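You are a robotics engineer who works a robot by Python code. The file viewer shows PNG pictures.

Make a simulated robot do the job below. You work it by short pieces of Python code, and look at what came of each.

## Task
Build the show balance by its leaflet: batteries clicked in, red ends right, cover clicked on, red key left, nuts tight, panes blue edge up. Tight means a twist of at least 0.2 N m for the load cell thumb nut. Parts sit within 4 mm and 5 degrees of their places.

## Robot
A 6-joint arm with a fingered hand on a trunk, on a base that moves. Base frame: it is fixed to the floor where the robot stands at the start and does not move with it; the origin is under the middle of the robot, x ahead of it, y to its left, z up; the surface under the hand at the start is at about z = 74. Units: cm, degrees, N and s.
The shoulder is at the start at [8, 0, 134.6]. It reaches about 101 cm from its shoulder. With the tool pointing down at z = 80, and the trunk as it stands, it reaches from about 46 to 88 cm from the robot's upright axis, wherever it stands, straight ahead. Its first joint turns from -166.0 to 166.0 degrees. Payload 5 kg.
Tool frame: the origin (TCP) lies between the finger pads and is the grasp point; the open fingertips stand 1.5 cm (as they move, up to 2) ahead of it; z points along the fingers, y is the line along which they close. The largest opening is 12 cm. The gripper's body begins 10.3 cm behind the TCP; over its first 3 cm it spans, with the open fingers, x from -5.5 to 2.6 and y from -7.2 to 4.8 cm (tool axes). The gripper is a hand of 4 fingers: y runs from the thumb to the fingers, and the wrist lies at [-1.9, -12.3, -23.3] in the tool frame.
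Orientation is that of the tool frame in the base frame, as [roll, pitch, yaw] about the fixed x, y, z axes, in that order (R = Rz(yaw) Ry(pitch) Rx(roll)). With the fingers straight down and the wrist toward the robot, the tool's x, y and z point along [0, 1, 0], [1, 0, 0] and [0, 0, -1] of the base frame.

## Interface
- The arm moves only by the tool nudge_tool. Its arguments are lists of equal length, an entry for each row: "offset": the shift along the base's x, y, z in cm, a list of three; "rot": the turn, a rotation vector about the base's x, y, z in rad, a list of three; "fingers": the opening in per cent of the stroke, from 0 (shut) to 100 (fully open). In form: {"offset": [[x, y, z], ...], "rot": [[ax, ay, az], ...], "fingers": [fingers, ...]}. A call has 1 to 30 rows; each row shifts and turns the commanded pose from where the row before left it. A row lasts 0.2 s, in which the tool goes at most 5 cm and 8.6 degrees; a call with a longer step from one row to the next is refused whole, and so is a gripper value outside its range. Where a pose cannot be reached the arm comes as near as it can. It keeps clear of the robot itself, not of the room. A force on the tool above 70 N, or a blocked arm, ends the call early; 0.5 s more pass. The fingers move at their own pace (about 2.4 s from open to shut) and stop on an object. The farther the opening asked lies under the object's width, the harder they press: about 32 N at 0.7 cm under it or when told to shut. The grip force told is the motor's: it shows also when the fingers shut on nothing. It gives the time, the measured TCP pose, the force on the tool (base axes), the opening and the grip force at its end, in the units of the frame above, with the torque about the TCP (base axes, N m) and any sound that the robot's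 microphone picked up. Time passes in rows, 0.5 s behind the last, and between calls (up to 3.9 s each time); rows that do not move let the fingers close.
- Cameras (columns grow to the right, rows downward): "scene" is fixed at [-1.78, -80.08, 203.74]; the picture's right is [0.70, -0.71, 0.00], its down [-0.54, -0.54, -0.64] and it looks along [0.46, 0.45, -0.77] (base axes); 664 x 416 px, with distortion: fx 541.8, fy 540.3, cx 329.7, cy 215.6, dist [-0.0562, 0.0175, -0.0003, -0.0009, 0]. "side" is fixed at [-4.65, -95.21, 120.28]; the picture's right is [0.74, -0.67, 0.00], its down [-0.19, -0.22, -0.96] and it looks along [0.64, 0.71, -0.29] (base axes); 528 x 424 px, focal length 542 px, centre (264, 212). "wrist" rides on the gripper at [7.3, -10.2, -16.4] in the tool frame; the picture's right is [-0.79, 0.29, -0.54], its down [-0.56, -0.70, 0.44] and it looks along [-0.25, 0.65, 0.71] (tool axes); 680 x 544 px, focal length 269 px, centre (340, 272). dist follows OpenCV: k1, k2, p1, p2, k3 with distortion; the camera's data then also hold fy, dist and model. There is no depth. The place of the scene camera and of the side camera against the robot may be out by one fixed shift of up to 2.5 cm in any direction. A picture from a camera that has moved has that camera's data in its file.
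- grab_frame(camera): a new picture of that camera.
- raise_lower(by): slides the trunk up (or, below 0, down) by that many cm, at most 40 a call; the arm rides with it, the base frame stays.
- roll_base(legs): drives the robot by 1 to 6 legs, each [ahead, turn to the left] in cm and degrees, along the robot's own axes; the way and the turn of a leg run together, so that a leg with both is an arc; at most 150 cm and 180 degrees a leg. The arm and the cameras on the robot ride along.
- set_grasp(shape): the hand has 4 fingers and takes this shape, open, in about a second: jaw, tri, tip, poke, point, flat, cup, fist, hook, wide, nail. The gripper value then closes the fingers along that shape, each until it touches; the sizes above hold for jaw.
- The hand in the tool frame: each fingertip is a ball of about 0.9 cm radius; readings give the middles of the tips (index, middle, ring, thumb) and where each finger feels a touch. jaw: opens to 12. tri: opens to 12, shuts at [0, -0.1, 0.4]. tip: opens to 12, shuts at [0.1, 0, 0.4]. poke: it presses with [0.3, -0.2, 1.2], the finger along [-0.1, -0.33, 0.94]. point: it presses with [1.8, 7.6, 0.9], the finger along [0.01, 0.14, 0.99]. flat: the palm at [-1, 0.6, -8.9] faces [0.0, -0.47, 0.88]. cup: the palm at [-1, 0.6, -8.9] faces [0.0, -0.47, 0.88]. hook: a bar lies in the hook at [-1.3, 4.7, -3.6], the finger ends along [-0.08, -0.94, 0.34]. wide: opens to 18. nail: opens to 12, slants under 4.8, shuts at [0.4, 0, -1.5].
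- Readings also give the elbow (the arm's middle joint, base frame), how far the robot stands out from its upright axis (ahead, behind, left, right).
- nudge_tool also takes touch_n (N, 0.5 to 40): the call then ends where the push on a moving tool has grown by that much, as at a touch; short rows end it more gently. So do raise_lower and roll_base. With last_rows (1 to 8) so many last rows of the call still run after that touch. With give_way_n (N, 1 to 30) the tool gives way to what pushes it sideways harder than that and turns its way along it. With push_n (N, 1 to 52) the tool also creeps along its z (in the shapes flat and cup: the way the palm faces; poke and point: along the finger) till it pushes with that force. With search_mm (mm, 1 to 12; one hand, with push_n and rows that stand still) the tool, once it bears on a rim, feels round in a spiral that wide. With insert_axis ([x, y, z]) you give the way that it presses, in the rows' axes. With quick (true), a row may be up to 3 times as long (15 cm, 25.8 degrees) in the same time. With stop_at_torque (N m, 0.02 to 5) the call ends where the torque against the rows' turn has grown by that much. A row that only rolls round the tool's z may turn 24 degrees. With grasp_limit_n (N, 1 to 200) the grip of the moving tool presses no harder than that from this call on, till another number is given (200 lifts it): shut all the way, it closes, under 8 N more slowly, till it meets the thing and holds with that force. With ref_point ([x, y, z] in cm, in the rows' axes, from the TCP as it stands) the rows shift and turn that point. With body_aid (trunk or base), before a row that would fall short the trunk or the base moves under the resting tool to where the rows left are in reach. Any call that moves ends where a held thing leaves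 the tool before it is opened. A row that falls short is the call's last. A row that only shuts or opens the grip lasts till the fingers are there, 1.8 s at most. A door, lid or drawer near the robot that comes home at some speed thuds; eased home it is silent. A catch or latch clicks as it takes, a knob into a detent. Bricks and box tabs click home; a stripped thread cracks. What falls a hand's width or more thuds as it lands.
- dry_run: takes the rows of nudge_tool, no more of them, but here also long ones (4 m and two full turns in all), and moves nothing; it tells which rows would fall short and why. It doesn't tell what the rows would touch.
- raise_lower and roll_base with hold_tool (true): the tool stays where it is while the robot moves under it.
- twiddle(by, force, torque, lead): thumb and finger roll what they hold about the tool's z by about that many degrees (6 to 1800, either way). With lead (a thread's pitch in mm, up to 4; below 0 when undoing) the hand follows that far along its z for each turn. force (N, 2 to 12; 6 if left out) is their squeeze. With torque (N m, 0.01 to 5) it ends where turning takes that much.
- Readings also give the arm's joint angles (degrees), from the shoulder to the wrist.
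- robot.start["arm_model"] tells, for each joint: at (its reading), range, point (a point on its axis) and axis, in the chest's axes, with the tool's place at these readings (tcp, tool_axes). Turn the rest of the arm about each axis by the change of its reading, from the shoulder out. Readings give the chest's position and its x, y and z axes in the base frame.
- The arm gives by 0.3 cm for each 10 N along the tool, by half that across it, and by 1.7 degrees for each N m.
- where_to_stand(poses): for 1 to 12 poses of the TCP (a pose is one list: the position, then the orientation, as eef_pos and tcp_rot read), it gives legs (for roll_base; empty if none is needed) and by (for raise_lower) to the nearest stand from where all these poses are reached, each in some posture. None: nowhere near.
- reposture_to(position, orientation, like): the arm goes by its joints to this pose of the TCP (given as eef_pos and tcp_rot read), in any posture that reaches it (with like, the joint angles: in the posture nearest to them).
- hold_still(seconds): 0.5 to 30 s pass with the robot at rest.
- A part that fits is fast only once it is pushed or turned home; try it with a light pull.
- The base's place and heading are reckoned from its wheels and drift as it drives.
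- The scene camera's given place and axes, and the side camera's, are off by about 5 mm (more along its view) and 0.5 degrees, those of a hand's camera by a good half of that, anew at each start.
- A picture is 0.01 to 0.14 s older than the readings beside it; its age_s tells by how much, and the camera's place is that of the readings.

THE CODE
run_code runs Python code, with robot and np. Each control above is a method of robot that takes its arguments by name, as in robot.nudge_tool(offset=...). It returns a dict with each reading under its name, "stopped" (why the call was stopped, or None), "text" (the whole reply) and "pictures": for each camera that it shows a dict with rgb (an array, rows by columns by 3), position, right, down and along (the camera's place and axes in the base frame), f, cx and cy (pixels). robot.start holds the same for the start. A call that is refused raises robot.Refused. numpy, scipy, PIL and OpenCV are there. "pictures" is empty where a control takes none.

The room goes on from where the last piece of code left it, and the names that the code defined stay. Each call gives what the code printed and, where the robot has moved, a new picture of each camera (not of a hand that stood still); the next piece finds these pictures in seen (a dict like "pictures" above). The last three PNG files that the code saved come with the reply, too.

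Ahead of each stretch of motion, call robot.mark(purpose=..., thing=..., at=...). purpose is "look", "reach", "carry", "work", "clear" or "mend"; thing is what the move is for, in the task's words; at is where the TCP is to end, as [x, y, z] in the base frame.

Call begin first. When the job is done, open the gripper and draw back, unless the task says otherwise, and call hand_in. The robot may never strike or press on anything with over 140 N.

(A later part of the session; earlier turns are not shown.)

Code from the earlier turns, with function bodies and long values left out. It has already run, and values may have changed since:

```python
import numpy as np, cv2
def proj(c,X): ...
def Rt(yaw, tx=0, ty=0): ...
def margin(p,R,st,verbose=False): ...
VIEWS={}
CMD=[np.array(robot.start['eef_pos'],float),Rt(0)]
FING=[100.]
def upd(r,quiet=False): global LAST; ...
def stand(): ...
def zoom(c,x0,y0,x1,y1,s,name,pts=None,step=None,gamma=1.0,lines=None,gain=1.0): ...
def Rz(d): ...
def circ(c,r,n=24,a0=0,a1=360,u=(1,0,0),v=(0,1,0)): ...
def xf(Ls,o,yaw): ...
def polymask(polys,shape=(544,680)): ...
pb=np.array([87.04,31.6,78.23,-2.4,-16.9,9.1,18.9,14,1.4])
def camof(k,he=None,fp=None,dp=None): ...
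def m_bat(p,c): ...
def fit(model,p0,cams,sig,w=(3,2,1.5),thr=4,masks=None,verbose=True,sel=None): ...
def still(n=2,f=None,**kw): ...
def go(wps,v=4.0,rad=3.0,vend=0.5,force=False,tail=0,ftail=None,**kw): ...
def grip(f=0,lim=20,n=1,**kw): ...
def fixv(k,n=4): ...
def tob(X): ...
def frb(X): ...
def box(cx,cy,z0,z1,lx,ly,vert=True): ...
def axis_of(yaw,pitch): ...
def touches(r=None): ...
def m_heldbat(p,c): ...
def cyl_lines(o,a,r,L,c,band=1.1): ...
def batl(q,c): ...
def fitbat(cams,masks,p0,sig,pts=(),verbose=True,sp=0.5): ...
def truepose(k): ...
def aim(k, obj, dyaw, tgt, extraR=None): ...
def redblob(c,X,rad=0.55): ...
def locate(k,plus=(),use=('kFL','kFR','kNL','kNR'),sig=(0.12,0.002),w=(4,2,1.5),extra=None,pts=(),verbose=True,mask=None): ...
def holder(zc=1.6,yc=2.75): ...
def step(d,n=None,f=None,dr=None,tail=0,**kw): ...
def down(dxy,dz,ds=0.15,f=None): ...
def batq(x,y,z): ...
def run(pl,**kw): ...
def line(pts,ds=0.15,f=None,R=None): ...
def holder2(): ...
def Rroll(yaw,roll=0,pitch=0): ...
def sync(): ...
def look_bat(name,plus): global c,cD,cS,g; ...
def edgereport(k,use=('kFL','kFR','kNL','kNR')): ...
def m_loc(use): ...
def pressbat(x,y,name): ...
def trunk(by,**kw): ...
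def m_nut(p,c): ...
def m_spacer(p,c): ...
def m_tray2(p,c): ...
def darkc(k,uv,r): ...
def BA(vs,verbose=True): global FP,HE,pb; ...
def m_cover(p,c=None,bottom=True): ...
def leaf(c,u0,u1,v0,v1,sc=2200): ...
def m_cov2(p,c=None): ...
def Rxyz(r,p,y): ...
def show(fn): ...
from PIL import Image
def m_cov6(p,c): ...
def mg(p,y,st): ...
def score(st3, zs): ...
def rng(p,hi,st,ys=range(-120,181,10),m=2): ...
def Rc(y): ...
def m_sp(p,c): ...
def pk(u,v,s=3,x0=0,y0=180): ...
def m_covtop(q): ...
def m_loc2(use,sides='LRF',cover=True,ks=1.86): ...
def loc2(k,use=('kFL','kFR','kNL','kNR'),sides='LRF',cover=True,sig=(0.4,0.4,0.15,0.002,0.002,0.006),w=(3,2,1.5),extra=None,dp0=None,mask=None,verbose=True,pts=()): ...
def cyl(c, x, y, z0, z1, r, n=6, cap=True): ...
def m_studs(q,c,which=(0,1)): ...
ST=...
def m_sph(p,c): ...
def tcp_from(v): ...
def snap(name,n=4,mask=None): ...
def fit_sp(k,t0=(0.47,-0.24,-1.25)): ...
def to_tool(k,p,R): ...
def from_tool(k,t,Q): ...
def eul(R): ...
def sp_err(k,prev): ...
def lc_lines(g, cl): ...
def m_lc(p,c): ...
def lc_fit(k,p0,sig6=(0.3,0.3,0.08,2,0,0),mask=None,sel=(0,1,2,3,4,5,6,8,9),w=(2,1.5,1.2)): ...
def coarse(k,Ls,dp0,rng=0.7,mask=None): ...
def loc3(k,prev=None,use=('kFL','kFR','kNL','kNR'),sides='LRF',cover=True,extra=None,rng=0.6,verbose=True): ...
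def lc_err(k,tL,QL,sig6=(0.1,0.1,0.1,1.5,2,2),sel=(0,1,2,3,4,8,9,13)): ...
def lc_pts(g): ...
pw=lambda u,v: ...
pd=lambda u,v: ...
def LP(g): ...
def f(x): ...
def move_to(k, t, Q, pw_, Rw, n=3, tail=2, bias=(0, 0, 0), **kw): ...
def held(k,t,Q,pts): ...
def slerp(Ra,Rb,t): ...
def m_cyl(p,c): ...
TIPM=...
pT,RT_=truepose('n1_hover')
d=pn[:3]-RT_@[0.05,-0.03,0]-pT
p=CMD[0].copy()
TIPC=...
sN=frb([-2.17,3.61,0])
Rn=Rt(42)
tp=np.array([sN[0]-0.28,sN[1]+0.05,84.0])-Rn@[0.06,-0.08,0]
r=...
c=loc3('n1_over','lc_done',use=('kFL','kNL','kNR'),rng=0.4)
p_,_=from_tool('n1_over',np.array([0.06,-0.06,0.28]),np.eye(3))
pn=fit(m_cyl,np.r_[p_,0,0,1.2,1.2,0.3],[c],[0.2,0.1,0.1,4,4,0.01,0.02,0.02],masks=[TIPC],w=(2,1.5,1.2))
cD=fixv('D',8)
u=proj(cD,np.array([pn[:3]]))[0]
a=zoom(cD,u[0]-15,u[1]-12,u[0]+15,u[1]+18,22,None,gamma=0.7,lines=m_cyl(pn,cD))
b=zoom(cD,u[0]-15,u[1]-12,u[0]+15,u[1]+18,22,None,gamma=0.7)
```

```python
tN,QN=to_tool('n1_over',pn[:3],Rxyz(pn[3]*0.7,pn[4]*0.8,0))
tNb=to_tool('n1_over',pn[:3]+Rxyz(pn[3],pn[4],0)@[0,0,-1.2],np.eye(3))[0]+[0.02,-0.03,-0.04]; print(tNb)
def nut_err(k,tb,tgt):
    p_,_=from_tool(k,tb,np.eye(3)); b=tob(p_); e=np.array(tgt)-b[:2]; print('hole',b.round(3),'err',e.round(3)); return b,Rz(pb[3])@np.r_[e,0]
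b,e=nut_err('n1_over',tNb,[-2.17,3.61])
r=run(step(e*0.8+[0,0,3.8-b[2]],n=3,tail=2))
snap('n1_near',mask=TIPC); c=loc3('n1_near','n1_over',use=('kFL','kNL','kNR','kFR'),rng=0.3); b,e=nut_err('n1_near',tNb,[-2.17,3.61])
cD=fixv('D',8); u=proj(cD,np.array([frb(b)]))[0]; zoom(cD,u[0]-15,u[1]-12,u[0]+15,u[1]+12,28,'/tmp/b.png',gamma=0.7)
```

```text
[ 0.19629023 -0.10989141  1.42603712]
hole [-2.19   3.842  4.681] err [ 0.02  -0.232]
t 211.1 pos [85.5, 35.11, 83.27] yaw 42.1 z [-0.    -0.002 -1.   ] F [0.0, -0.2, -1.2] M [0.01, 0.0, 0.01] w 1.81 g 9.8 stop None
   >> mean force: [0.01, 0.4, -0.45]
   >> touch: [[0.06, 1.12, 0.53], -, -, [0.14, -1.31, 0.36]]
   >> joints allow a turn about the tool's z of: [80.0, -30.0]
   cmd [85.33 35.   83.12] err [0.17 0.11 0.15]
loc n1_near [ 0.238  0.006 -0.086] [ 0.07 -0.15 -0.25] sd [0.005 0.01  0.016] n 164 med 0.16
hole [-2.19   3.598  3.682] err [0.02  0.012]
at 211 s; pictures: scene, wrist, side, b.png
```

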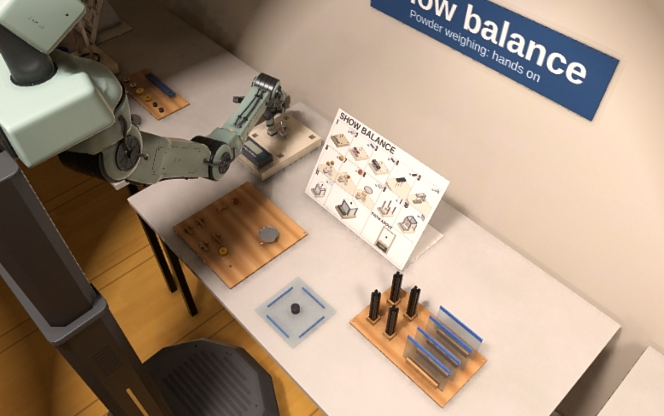

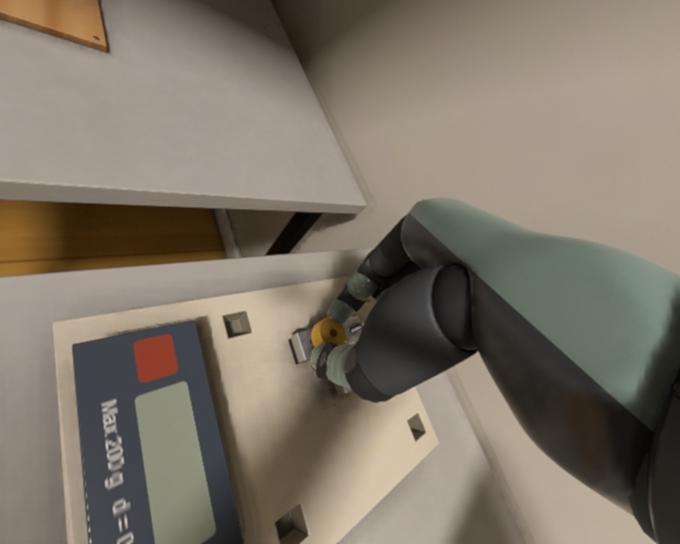

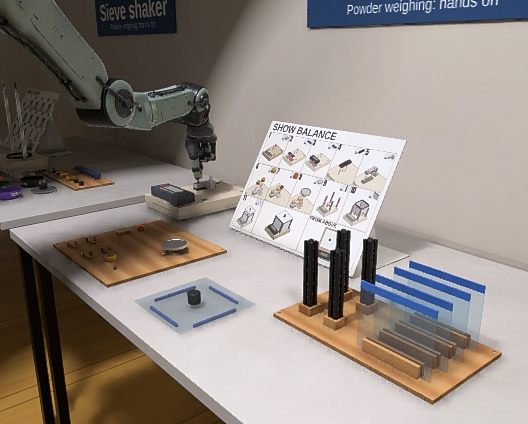

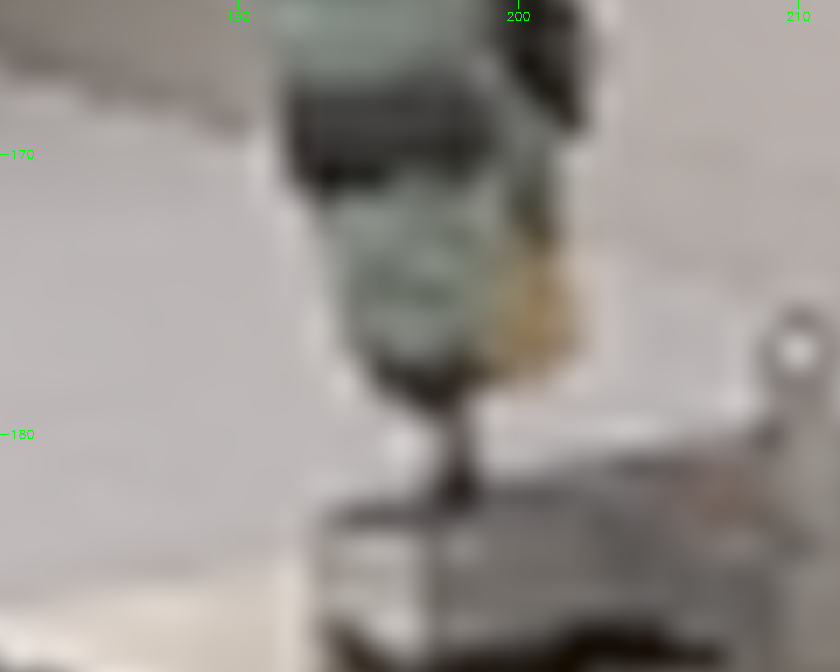

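```python
r=run(line([[0,0,-1.8]],ds=0.13),touch_n=2)
snap('n1_on',mask=TIPC); c=loc3('n1_on','n1_near',use=('kFL','kNL','kNR','kFR'),rng=0.3); b,e=nut_err('n1_on',tNb,[-2.17,3.61])
p_,_=from_tool('n1_on',tN,np.eye(3))
pn=fit(m_cyl,np.r_[p_,0,3,1.2,1.2,0.3],[c],[0.2,0.1,0.1,4,4,0.01,0.02,0.02],masks=[TIPC],w=(2,1.5,1.2)); print(to_tool('n1_on',pn[:3],np.eye(3))[0],tob(pn[:3]))
a=zoom(c,300,300,360,360,11,None,gamma=0.6,lines=m_cyl(pn,c)+m_studs(ST,c)); b=zoom(c,300,300,360,360,11,None,gamma=0.6); Image.fromarray(np.hstack([a,b])).save('/tmp/a.png')
cD=fixv('D',8); zoom(cD,183,165,213,189,28,'/tmp/b.png',gamma=0.7)
```

```text
t 213.7 pos [85.39, 35.13, 81.96] yaw 42.1 z [-0.    -0.002 -1.   ] F [-0.5, -0.2, -1.7] M [0.0, -0.02, 0.03] w 1.84 g 10.3 stop stopped in row 10: the force on the tool changed by as much as was asked; the commanded pose now lies on the row's line, as far along as the tool got
   >> touch: [[0.11, 1.1, 0.47], -, -, [0.25, -1.3, 0.36]]
   >> joints allow a turn about the tool's z of: [70.0, -30.0]
   >> stopped in row 10: the force on the tool changed by as much as was asked; the commanded pose now lies on the row's line, as far along as the tool got
loc n1_on [ 0.312 -0.156 -0.018] [ 0.01 -0.14 -0.16] sd [0.005 0.009 0.015] n 167 med 0.17
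hole [-2.234  3.617  2.553] err [ 0.064 -0.007]
fit [85.549 35.126 81.661  2.261  4.028  1.194  1.199  0.311] sd [0.066 0.013 0.092 1.348 0.99  0.01  0.018 0.011] n [38] med [0.16]
[ 0.11185261 -0.03808489  0.31287995] [-2.12611713  3.60695905  3.6663551 ]
at 214 s; pictures: scene, wrist, side, a.png, b.png
```

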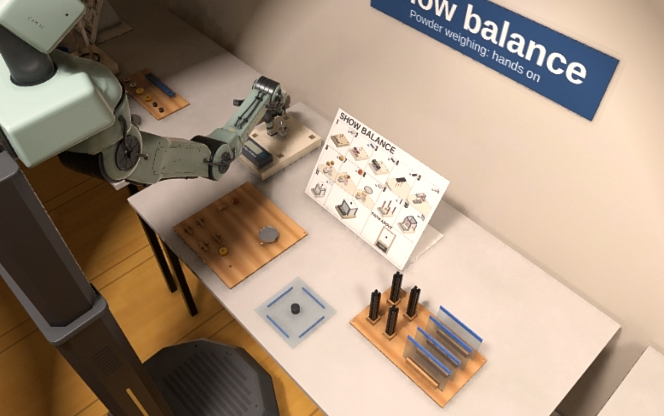

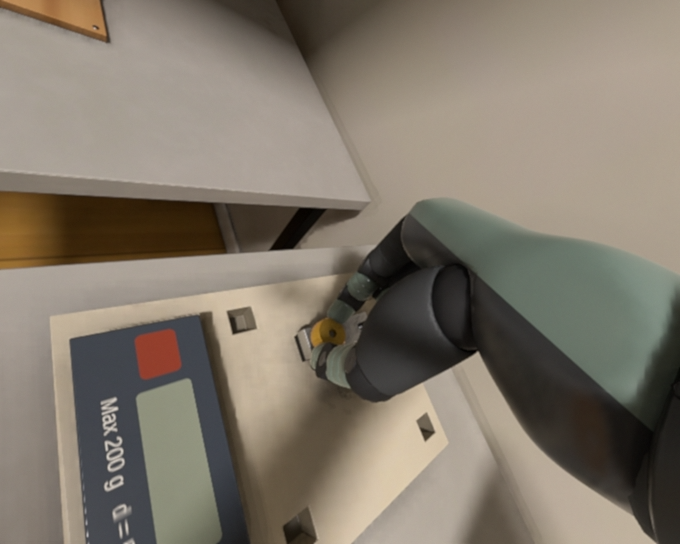

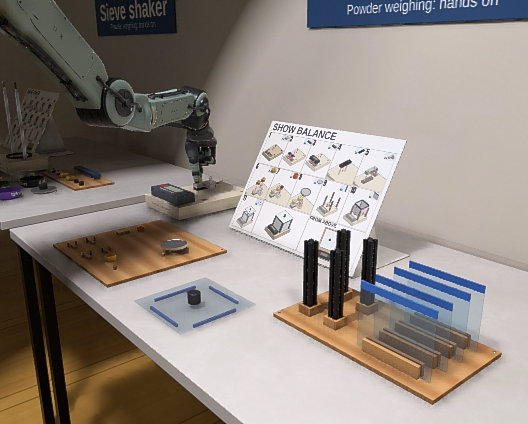

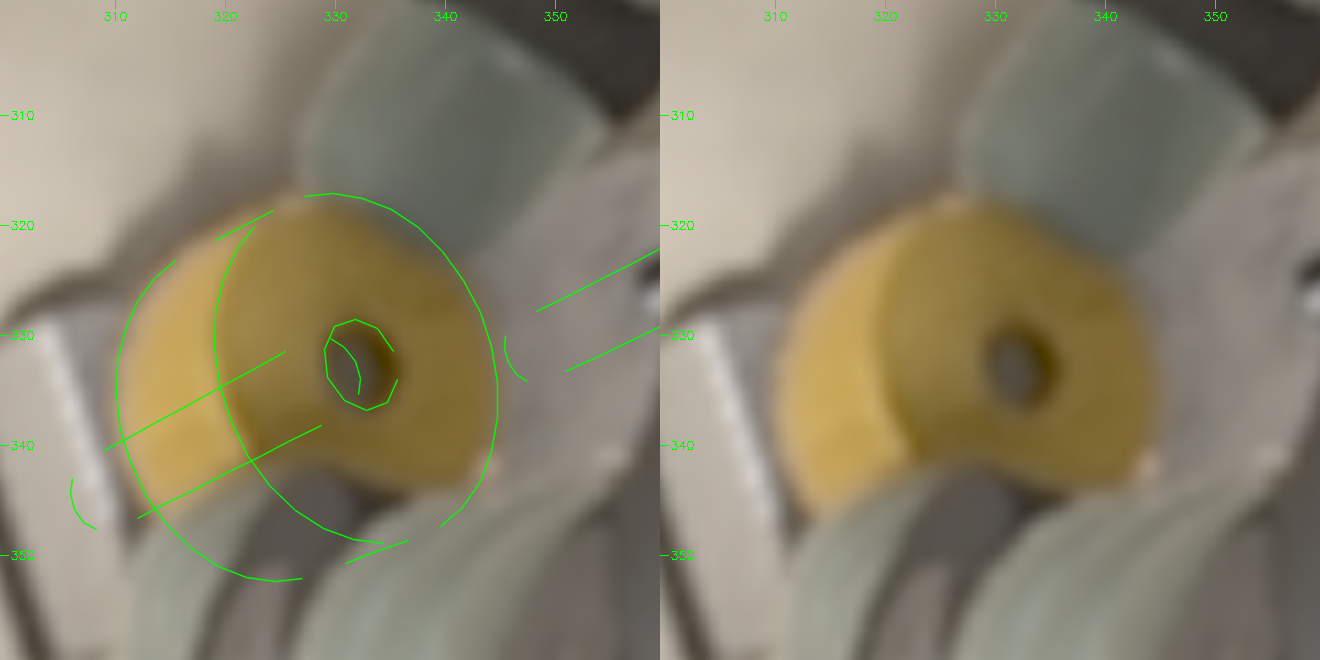

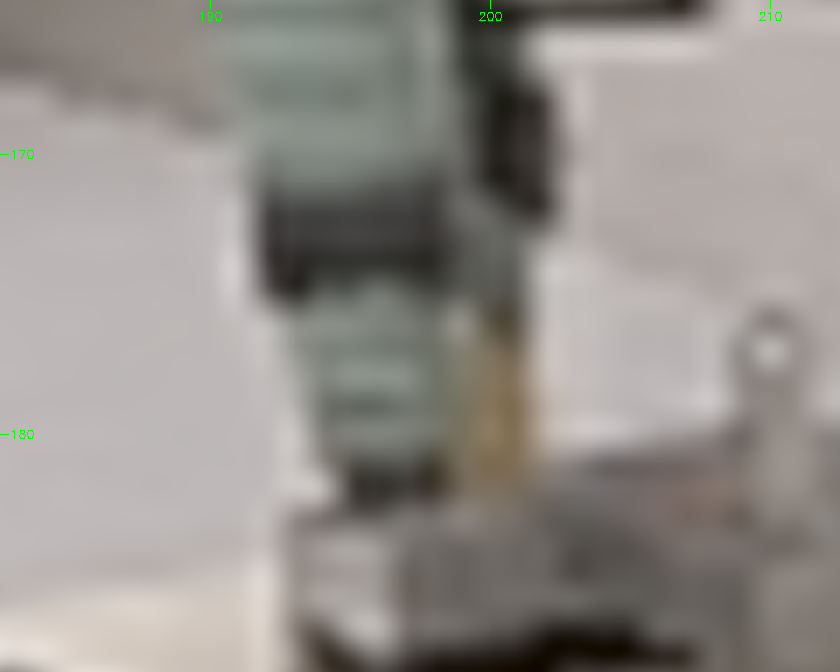

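```python
robot.mark(purpose='work',thing='thumb nut',at=[85.4,35.1,81.3])
r=upd(robot.twiddle(by=360,force=6,torque=0.28,lead=3)); print(r['text']); sync()
TIPT=TIPM|TIPC
snap('n1_t1',mask=TIPT); c=loc3('n1_t1','n1_on',use=('kFL','kNL','kNR','kFR'),rng=0.3)
def nut_h(k,s,z0):
    c=camof(k); X=frb([s[0],s[1],z0])
    p=fit(m_cyl,np.r_[X,0,0,1.2,1.2,0.3],[c],[0.02,0.02,0.5,0,0,0.02,0.02,0.03],masks=[VIEWS[k]['mask']],w=(3,2,1.5,1.2)); print('nut top',tob(p[:3]).round(3),'tool',to_tool(k,p[:3],np.eye(3))[0].round(2)); return p
pn=nut_h('n1_t1',[-2.17,3.61],3.45)
a=zoom(c,300,300,360,360,11,None,gamma=0.6,lines=m_cyl(pn,c)); b=zoom(c,300,300,360,360,11,None,gamma=0.6); Image.fromarray(np.hstack([a,b])).save('/tmp/a.png')
cD=fixv('D',8); zoom(cD,183,165,213,189,28,'/tmp/b.png',gamma=0.7)
```

```text
t 232.2 pos [85.49, 35.1, 81.75] yaw 42.1 z [-0.    -0.002 -1.   ] F [-0.3, 0.8, 0.0] M [-0.01, 0.02, 0.0] w 2.33 g 0.0 stop None
   >> fingers rolled: 358.0
   >> strokes: 9
time_s: 232.2
eef_pos: [85.49, 35.1, 81.75]
tcp_rot: [-179.9, 0.1, 132.1]
force: [-0.3, 0.8, 0.0]
moment: [-0.01, 0.02, 0.0]
grip_width: 2.33
grasp_force: 0.0
shape: tip
fingertips: [[0.79, 2.11, 0.56], [-1.1, -0.38, -6.04], [-3.32, -0.75, -6.99], [-0.71, -2.35, 0.37]]
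joint angles: [-23.7, 39.9, 0.0, 51.3, 13.1, -56.4, -22.2]
elbow: [46.04, 11.62, 108.18]
trunk travel left (down, up): [-64.9, 19.1]
robot x, y, heading: [11.53, -0.1, 0.0]
stands out: [80.5, 29.6, 40.1, 33.8]
chest position: [11.81, -0.06, 136.96]
chest axes: [[1.0, 0.0013, -0.0001], [-0.0013, 1.0, -0.0001], [0.0001, 0.0001, 1.0]]
fingers rolled: 358.0
strokes: 9
loc n1_t1 [ 0.33   0.019 -0.04 ] [ 0.04 -0.18 -0.24] sd [0.005 0.009 0.014] n 166 med 0.19
fit [85.503 35.149 81.547  0.     0.     1.158  1.398  0.298] sd [0.02  0.012 0.034 0.    0.    0.014 0.105 0.013] n [38] med [0.48]
nut top [-2.172  3.627  3.552] tool [ 0.28 -0.06  0.19]
at 232 s; pictures: scene, wrist, side, a.png, b.png
```

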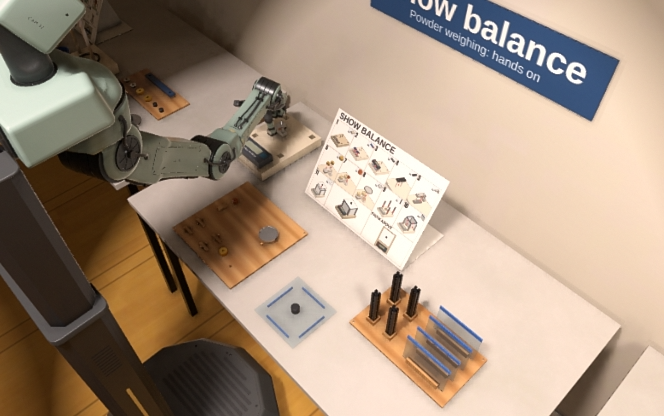

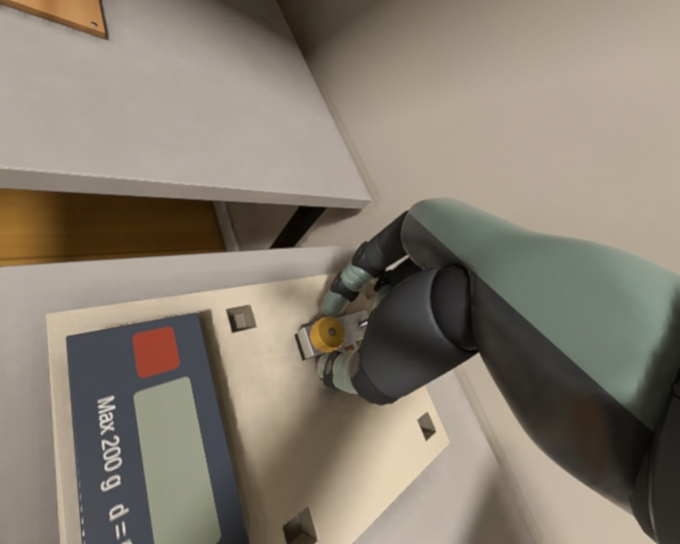

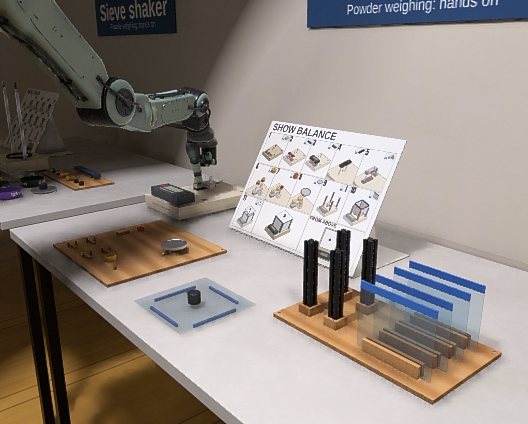

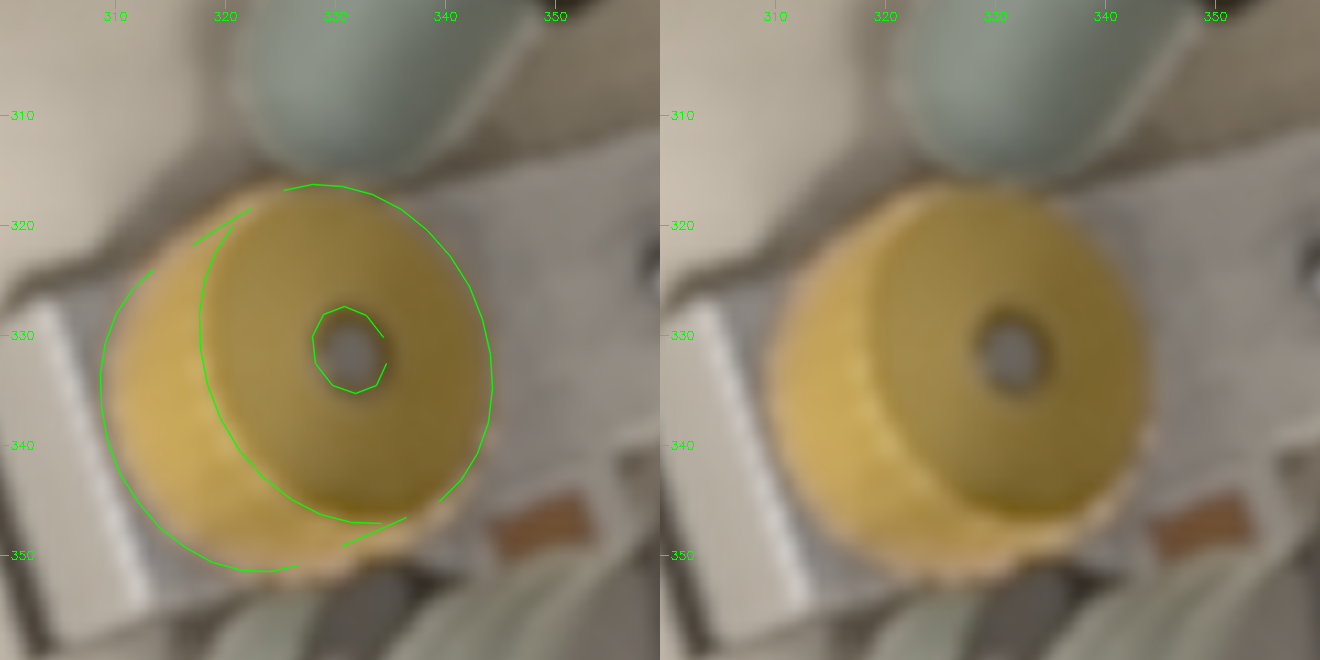

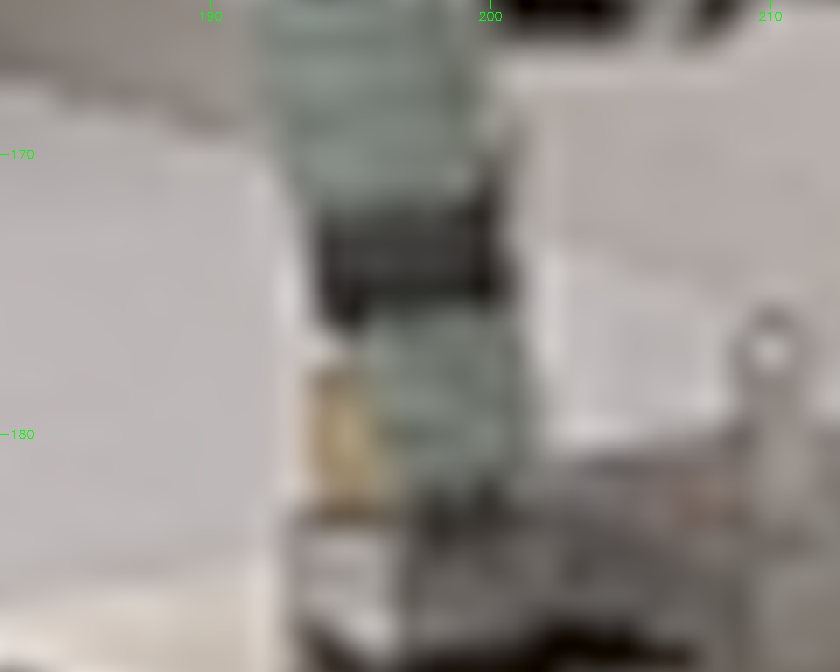

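```python
FING[0]=r['grip_width']/12*100
r=upd(robot.nudge_tool(offset=[[-0.11,0.12,0]],rot=[[0,0,0]],fingers=[24.0])); print(r['fingertips'])
r=upd(robot.twiddle(by=1080,force=7,torque=0.28,lead=1.5)); print(r['text']); sync()
snap('n1_t2',mask=TIPT); c=loc3('n1_t2','n1_t1',use=('kFL','kNL','kNR','kFR'),rng=0.3)
pn=nut_h('n1_t2',[-2.17,3.61],3.15)
a=zoom(c,300,300,360,360,11,None,gamma=0.6,lines=m_cyl(pn,c)); b=zoom(c,300,300,360,360,11,None,gamma=0.6); Image.fromarray(np.hstack([a,b])).save('/tmp/a.png')
cD=fixv('D',8); zoom(cD,183,165,213,189,28,'/tmp/b.png',gamma=0.7)
```

```text
t 232.8 pos [85.39, 35.24, 81.69] yaw 42.1 z [-0.    -0.002 -1.   ] F [0.0, 0.8, -0.9] M [0.0, -0.01, -0.02] w 2.65 g 0.1 stop None
   >> joints allow a turn about the tool's z of: [70.0, -30.0]
[[0.05, 2.32, 0.56], [-1.05, -0.47, -5.57], [-3.27, -0.73, -6.61], [-0.01, -2.41, 0.4]]
t 299.3 pos [85.15, 34.8, 81.61] yaw -8.4 z [ 0.008 -0.008 -1.   ] F [-1.1, -0.1, -0.2] M [0.01, -0.05, -0.02] w 2.73 g 0.1 stop None
   >> mean force: [-0.4, -0.65, -0.08]
   >> fingers rolled: 854.0
   >> strokes: 20
time_s: 299.3
eef_pos: [85.15, 34.8, 81.61]
tcp_rot: [179.5, 0.4, 81.6]
force: [-1.1, -0.1, -0.2]
mean force: [-0.4, -0.65, -0.08]
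moment: [0.01, -0.05, -0.02]
grip_width: 2.73
grasp_force: 0.1
shape: tip
fingertips: [[0.16, 2.21, 0.52], [-1.07, -0.42, -5.9], [-3.27, -0.73, -6.61], [0.06, -2.23, 0.29]]
joint angles: [-33.3, 40.0, 0.0, 50.7, -27.1, -63.8, 48.0]
elbow: [44.21, 16.03, 108.36]
trunk travel left (down, up): [-64.9, 19.1]
robot x, y, heading: [11.53, -0.1, 0.0]
stands out: [78.9, 29.6, 45.7, 33.8]
chest position: [11.81, -0.05, 136.96]
chest axes: [[1.0, 0.0014, -0.0001], [-0.0014, 1.0, -0.0001], [0.0001, 0.0001, 1.0]]
fingers rolled: 854.0
strokes: 20
loc n1_t2 [ 0.217 -0.149 -0.011] [-0.15 -0.15 -0.07] sd [0.006 0.008 0.014] n 173 med 0.21
fit [85.511 35.136 81.292  0.     0.     1.154  1.211  0.307] sd [0.017 0.016 0.033 0.    0.    0.01  0.021 0.013] n [36] med [0.25]
nut top [-2.164  3.615  3.297] tool [0.39 0.03 0.29]
at 299 s; pictures: scene, wrist, side, a.png, b.png
```

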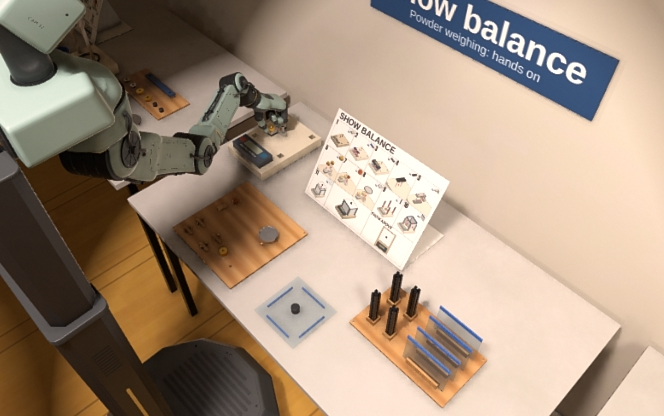

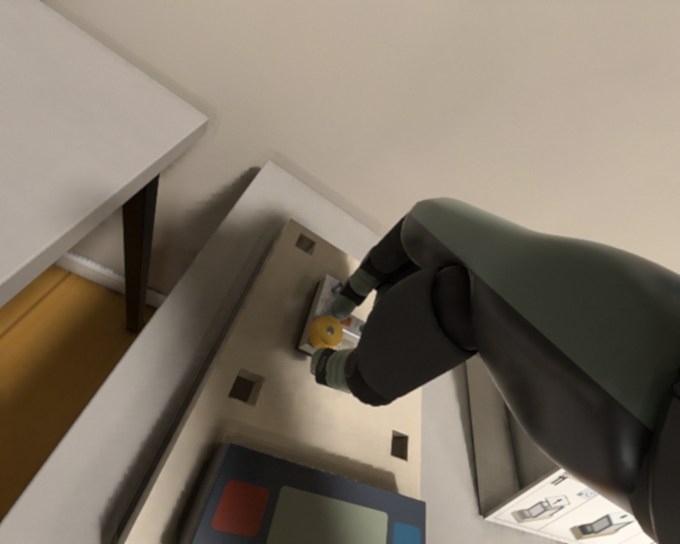

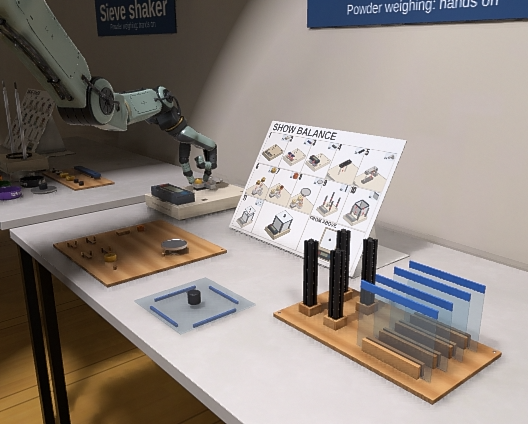

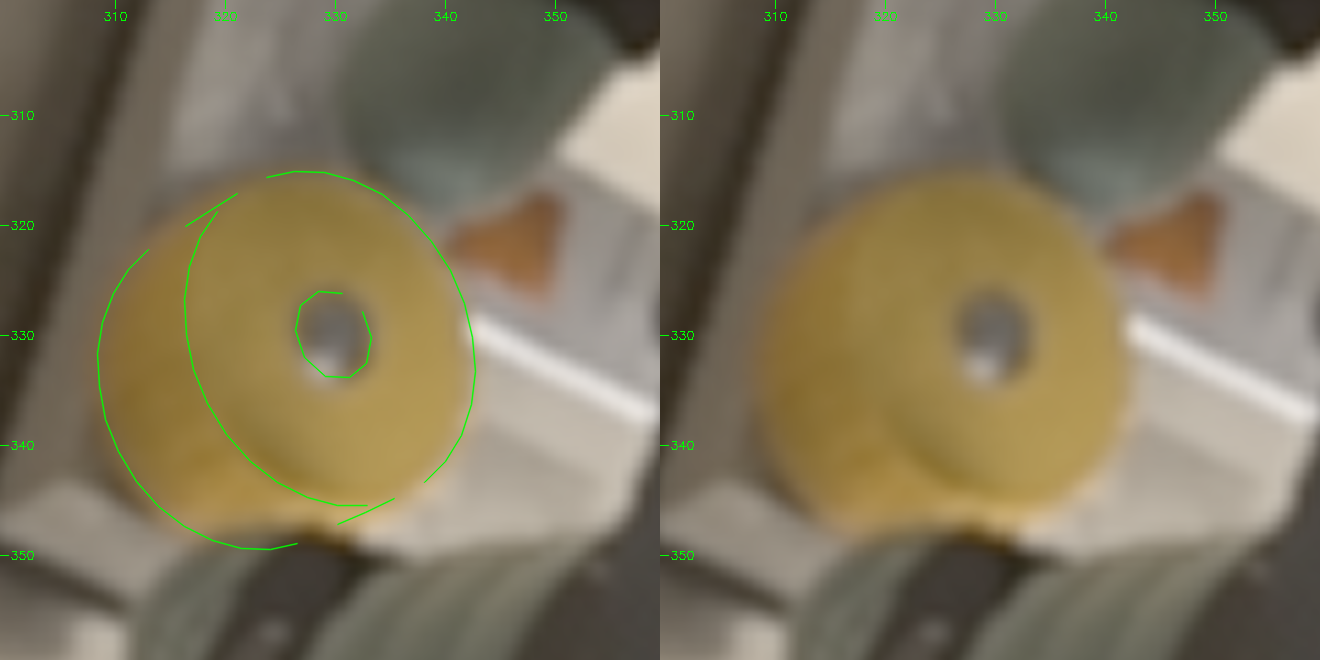

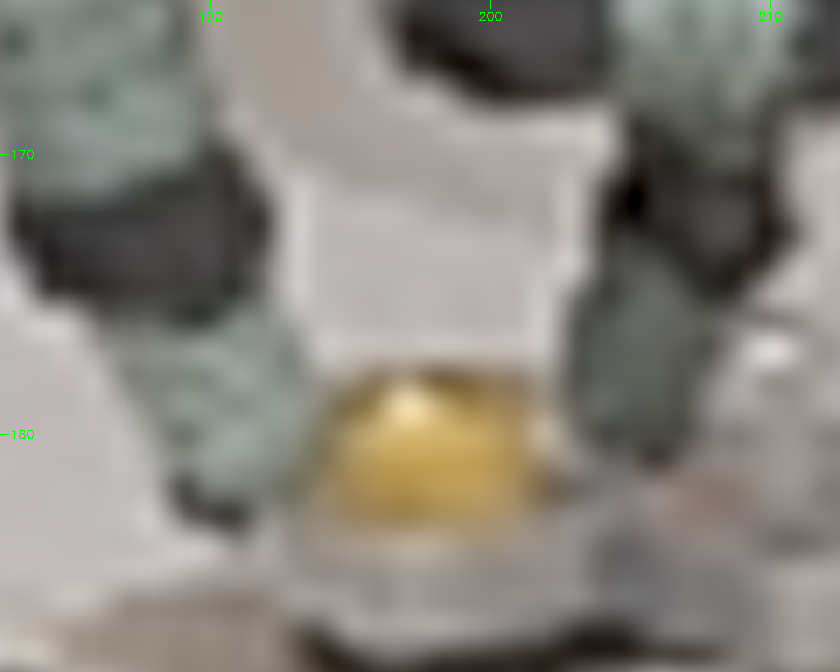

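```python
print({k:v for k,v in r.items() if k not in('pictures','text')})
Lb=xf(box(0,0,0.6,1.8,6.8,2.2),frb([0.04,3.61,0]),pb[3])
pn_=np.r_[frb([-2.17,3.61,3.0]),0,0,1.2,1.2,0.3]
a=zoom(cD,186,170,210,192,28,None,gamma=0.9,lines=Lb+m_cyl(pn_,cD)); b=zoom(cD,186,170,210,192,28,None,gamma=0.9); Image.fromarray(np.hstack([a,b])).save('/tmp/b.png')
a=zoom(c,290,270,370,365,8,None,gamma=0.7,lines=Lb+m_cyl(pn_,c)); b=zoom(c,290,270,370,365,8,None,gamma=0.7); Image.fromarray(np.hstack([a,b])).save('/tmp/a.png')
```

```text
{'stopped': None, 'time_s': 299.3, 'eef_pos': [85.15, 34.8, 81.61], 'tcp_rot': [179.5, 0.4, 81.6], 'force': [-1.1, -0.1, -0.2], 'mean force': [-0.4, -0.65, -0.08], 'moment': [0.01, -0.05, -0.02], 'grip_width': 2.73, 'grasp_force': 0.1, 'shape': 'tip', 'fingertips': [[0.16, 2.21, 0.52], [-1.07, -0.42, -5.9], [-3.27, -0.73, -6.61], [0.06, -2.23, 0.29]], 'joint angles': [-33.3, 40.0, 0.0, 50.7, -27.1, -63.8, 48.0], 'elbow': [44.21, 16.03, 108.36], 'trunk travel left (down, up)': [-64.9, 19.1], 'robot x, y, heading': [11.53, -0.1, 0.0], 'stands out': [78.9, 29.6, 45.7, 33.8], 'chest position': [11.81, -0.05, 136.96], 'chest axes': [[1.0, 0.0014, -0.0001], [-0.0014, 1.0, -0.0001], [0.0001, 0.0001, 1.0]], 'fingers rolled': 854.0, 'strokes': 20}
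at 299 s; pictures: b.png, a.png
```

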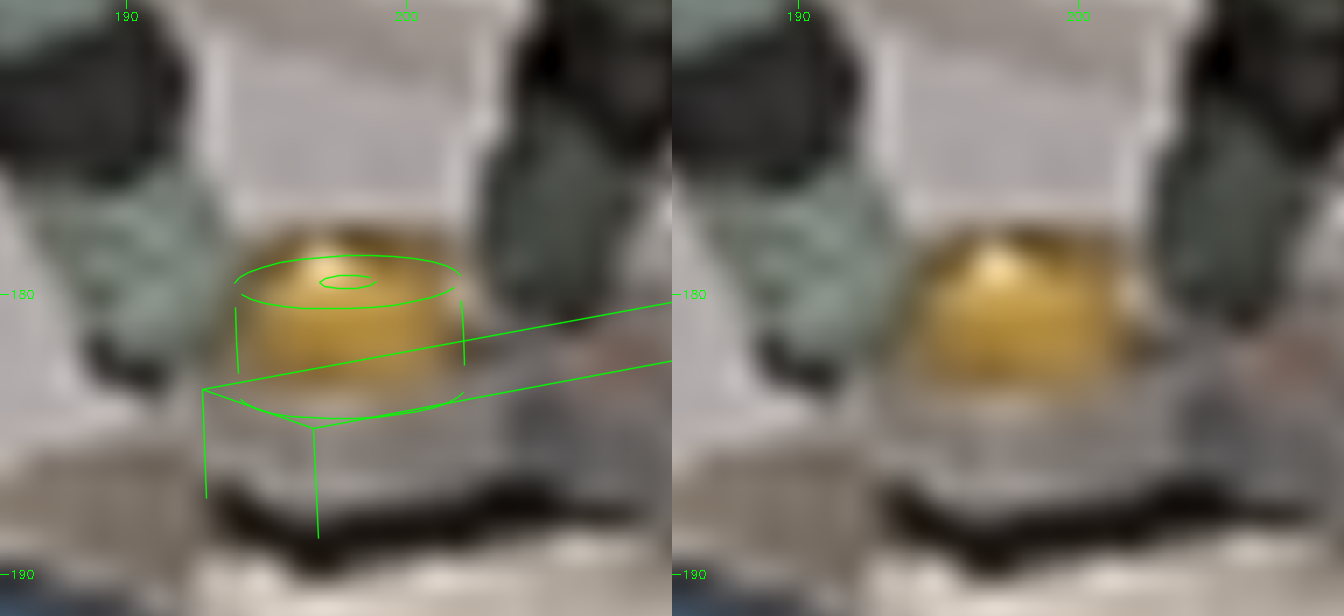

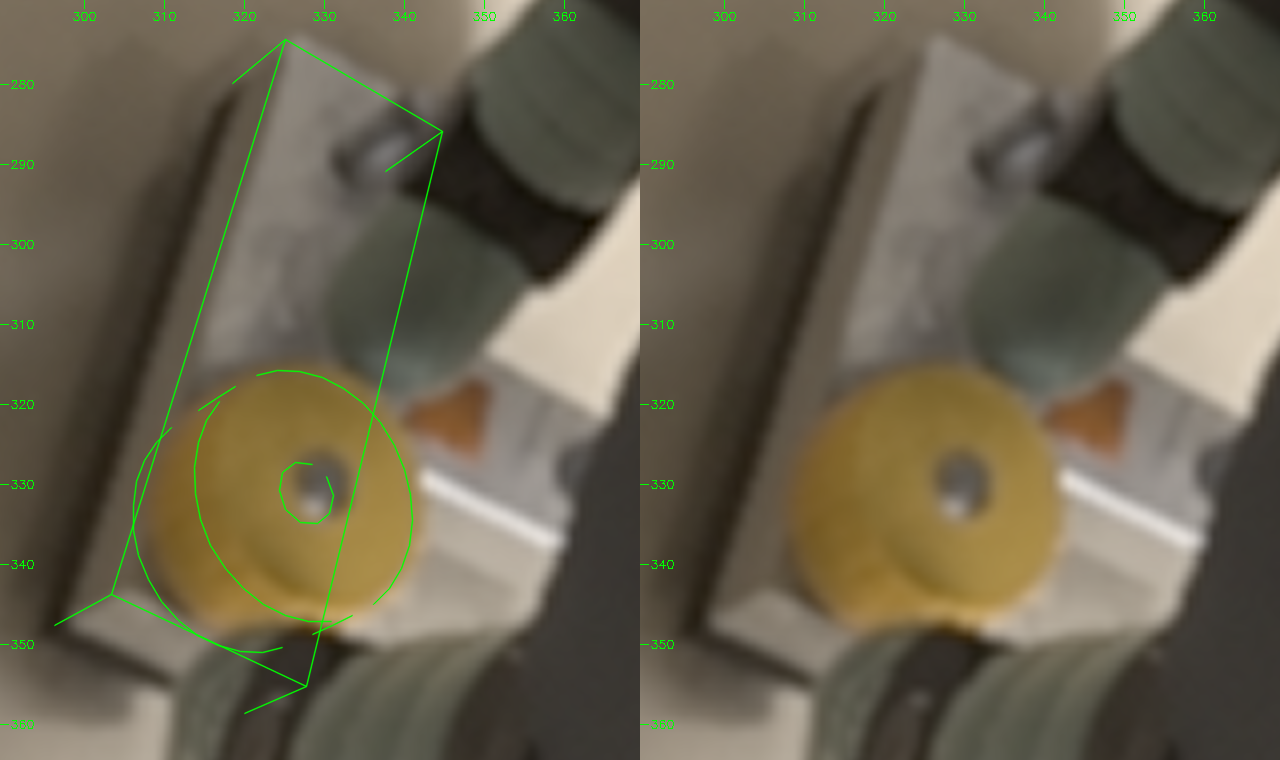

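```python
NC=pn[:3].copy()   # nut top centre, world
def regrip_pose(k,NC,yaw,tz=0.24,t=(0.06,-0.06)):
    R=Rt(yaw); pT,RT_=truepose(k); pn_=NC-R@[t[0],t[1],tz]
    return pn_-pT,R
d,Rn=regrip_pose('n1_t2',NC,52); print(d)
p=CMD[0].copy(); Ra=CMD[1]; n=6
w=[0.1,0.3,0.55,0.78,0.93,1,1]
pl=[(p+d*min(1,1.5*a),slerp(Ra,Rn,a),27) for a in w]
print([round(margin(q[0],q[1],stand()),1) for q in pl])
r=run(pl); snap('n1_g',mask=TIPT); c=loc3('n1_g','n1_t2',use=('kFL','kNL','kNR','kFR'),rng=0.3); pn=nut_h('n1_g',[-2.17,3.61],3.3)
zoom(c,290,290,370,365,10,'/tmp/a.png',gamma=0.7)
```

```text
[ 0.17185998  0.3884297  -0.04775571]
[np.float64(11.7), np.float64(13.7), np.float64(13.7), np.float64(11.4), np.float64(8.8), np.float64(7.3), np.float64(7.3)]
t 301.2 pos [85.26, 35.2, 81.76] yaw 52.2 z [-0.004 -0.008 -1.   ] F [0.1, 0.3, -0.5] M [0.0, -0.01, -0.03] w 3.19 g 0.0 stop None
   >> joints allow a turn about the tool's z of: [80.0, -20.0]
   cmd [85.32 35.19 81.56] err [-0.06  0.01  0.2 ]
loc n1_g [ 0.261 -0.059  0.012] [-0.01 -0.27 -0.33] sd [0.005 0.01  0.012] n 173 med 0.15
fit [85.503 35.142 81.317  0.     0.     1.138  1.225  0.282] sd [0.02  0.011 0.033 0.    0.    0.01  0.031 0.014] n [34] med [0.18]
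nut top [-2.172  3.62   3.322] tool [ 0.02 -0.06  0.29]
at 301 s; pictures: scene, wrist, side, a.png
```

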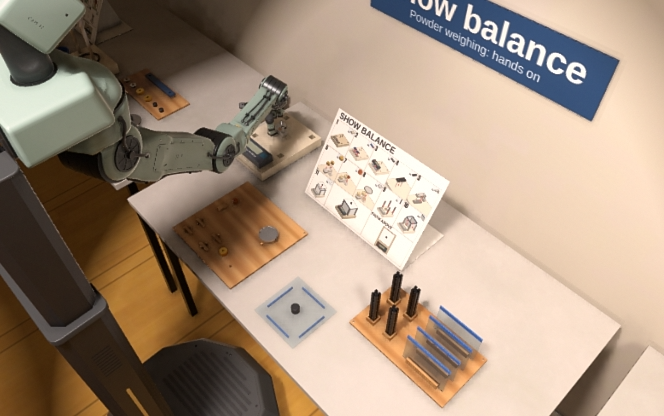

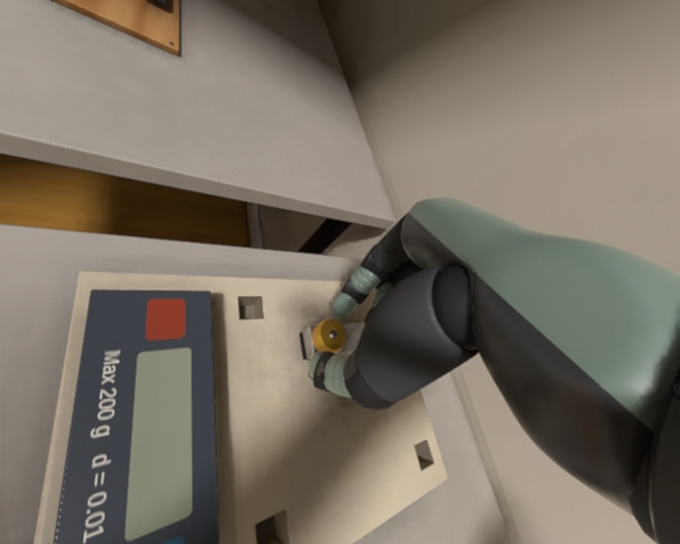

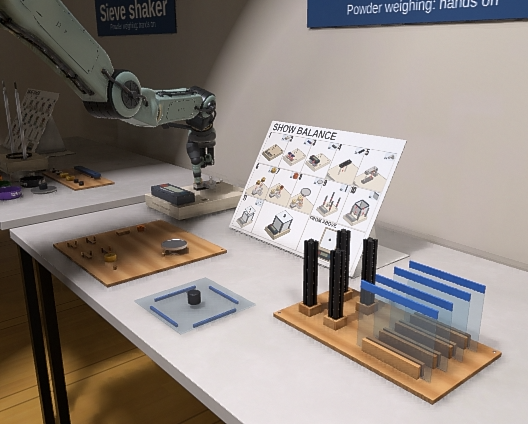

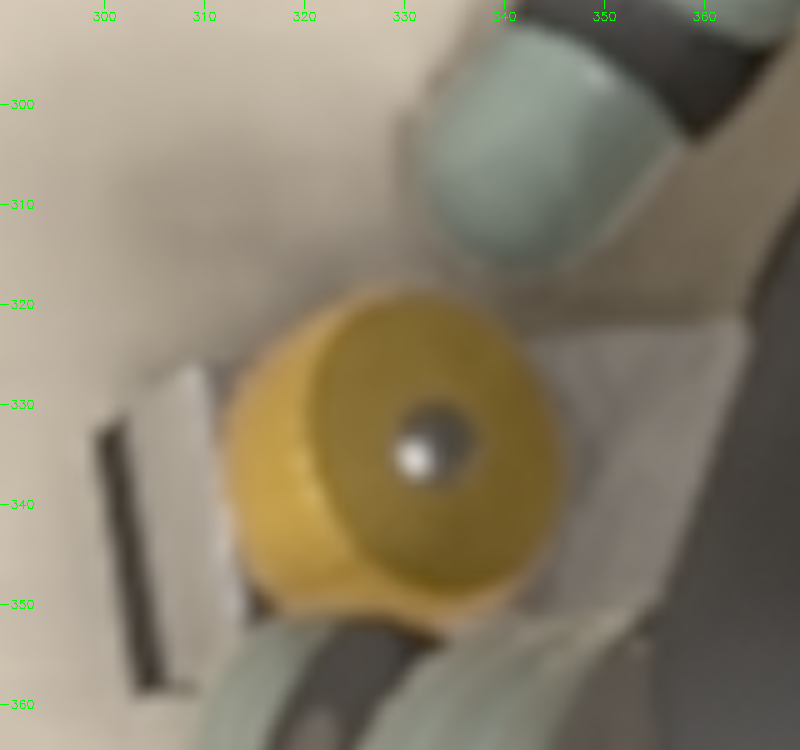

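```python
r=run([(CMD[0]+[0,0,-0.12],CMD[1],22),(CMD[0]+[0,0,-0.12],CMD[1],0),(CMD[0]+[0,0,-0.12],CMD[1],0)],grasp_limit_n=25); print(r['fingertips'])
def wturn(deg,n,tq=0.26,tail=0):
    r=upd(robot.nudge_tool(offset=[[0,0,0]]*(n+tail),rot=[[0,0,-np.radians(deg)/n]]*n+[[0,0,0]]*tail,fingers=[0.0]*(n+tail),stop_at_torque=tq)); print(r['fingertips']); sync(); return r
r=wturn(24,8)
snap('n1_w1',mask=TIPC); zoom(camof('n1_w1'),290,290,370,365,10,'/tmp/a.png',gamma=0.7)
```

```text
t 303.1 pos [85.4, 35.17, 81.48] yaw 52.0 z [-0.004 -0.008 -1.   ] F [1.0, 0.6, -0.4] M [0.04, -0.05, -0.09] w 1.67 g 25.2 stop None
   >> mean force: [1.17, 0.69, -0.15]
   >> touch: [[0.2, 1.1, 0.55], -, -, [0.01, -1.28, 0.35]]
   >> joints allow a turn about the tool's z of: [80.0, -20.0]
   cmd [85.32 35.19 81.44] err [ 0.08 -0.02  0.04]
[[0.23, 1.63, 0.55], [-1.11, -0.37, -6.52], [-3.3, -0.79, -7.31], [0.02, -2.01, 0.36]]
t 305.6 pos [85.46, 35.07, 81.49] yaw 29.7 z [-0.003  0.005 -1.   ] F [-0.6, -2.4, 0.1] M [0.06, -0.05, 0.04] w 1.58 g 25.1 stop stopped in row 8: the torque grew by the amount asked; the commanded pose is now the measured one
   >> touch: [[0.52, 1.09, 0.61], -, -, [-0.02, -1.31, 0.38]]
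   >> joints allow a turn about the tool's z of: [60.0, -40.0]
   >> stopped in row 8: the torque grew by the amount asked; the commanded pose is now the measured one
[[0.69, 1.49, 0.53], [-1.04, -0.29, -6.93], [-3.26, -0.47, -7.65], [-0.31, -2.0, 0.34]]
at 306 s; pictures: scene, wrist, side, a.png
```

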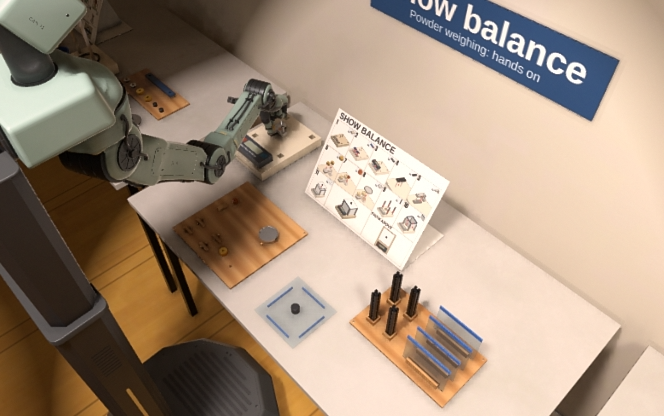

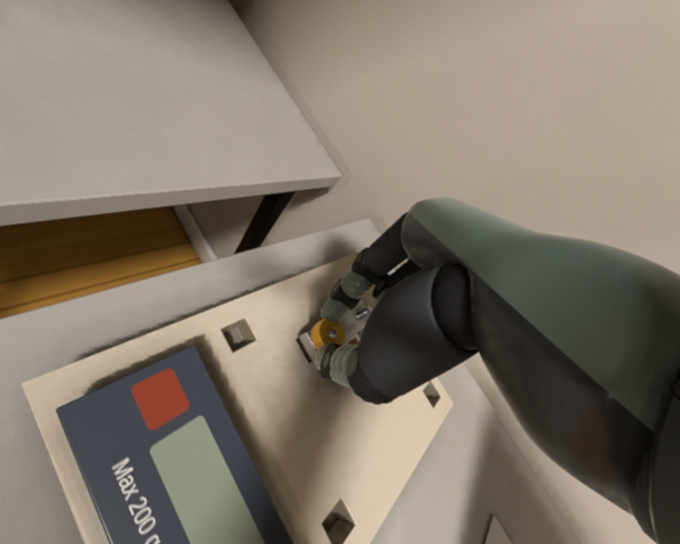

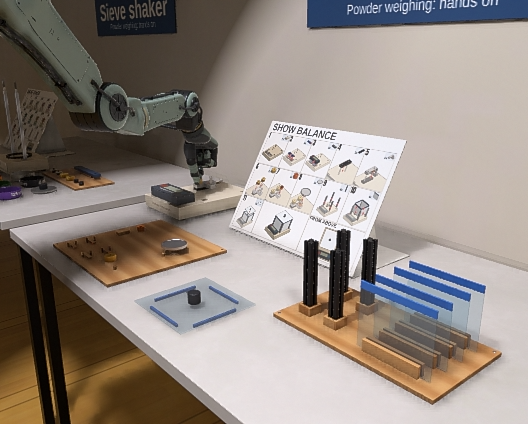

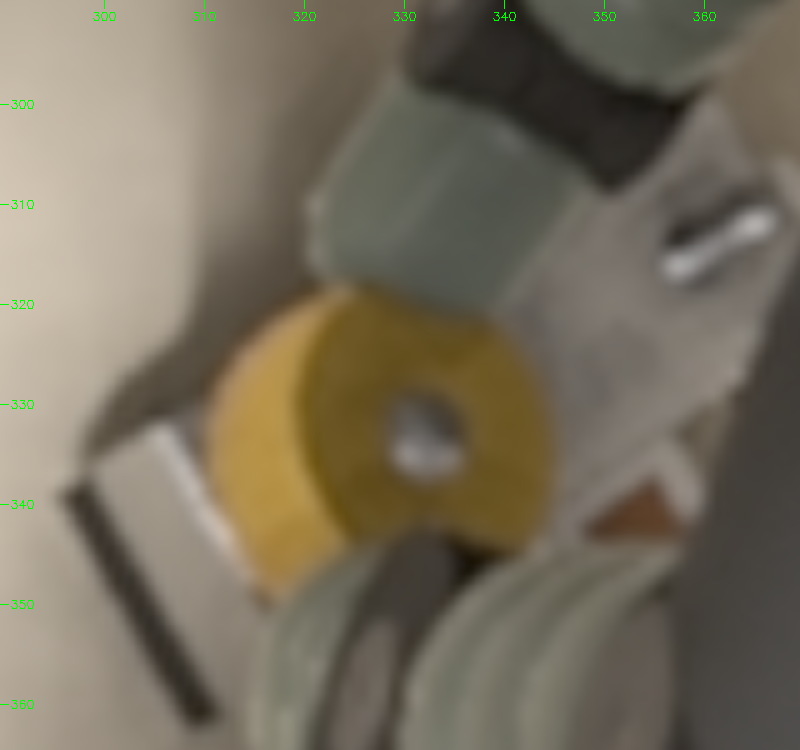

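```python
def meanM(n=4):
    M=[]
    for i in range(n):
        r=upd(robot.hold_still(seconds=0.5),quiet=True); M.append(r['moment'])
    print('M',np.mean(M,0).round(3),'Mz',[m[2] for m in M],'F',r.get('mean force'),'tips',r['fingertips'][0],r['fingertips'][3],'g',r['grasp_force']); return np.mean(M,0)
meanM(4)
r=still(2,0,grasp_limit_n=14); meanM(3)
```

```text
M [ 0.023 -0.042  0.31 ] Mz [0.35, 0.41, 0.32, 0.16] F [1.52, -5.91, 1.09] tips [0.62, 1.5, 0.5] [0.35, -2.03, 0.26] g 24.7
t 308.4 pos [85.65, 35.9, 81.7] yaw 29.8 z [ 0.001  0.009 -1.   ] F [5.3, 5.1, 0.3] M [0.04, 0.03, -0.03] w 0.95 g 18.4 stop stopped in row 2: the held thing left the tool; the commanded pose is now the measured one
   >> mean force: [8.39, 8.73, -1.37]
   >> joints allow a turn about the tool's z of: [60.0, -40.0]
   >> stopped in row 2: the held thing left the tool; the commanded pose is now the measured one
M [ 0.047  0.007 -0.04 ] Mz [-0.06, -0.01, -0.05] F [0.27, 8.23, 3.35] tips [0.25, 1.31, 0.57] [1.06, 0.09, 0.02] g 0.1
at 310 s; pictures: scene, wrist, side
```

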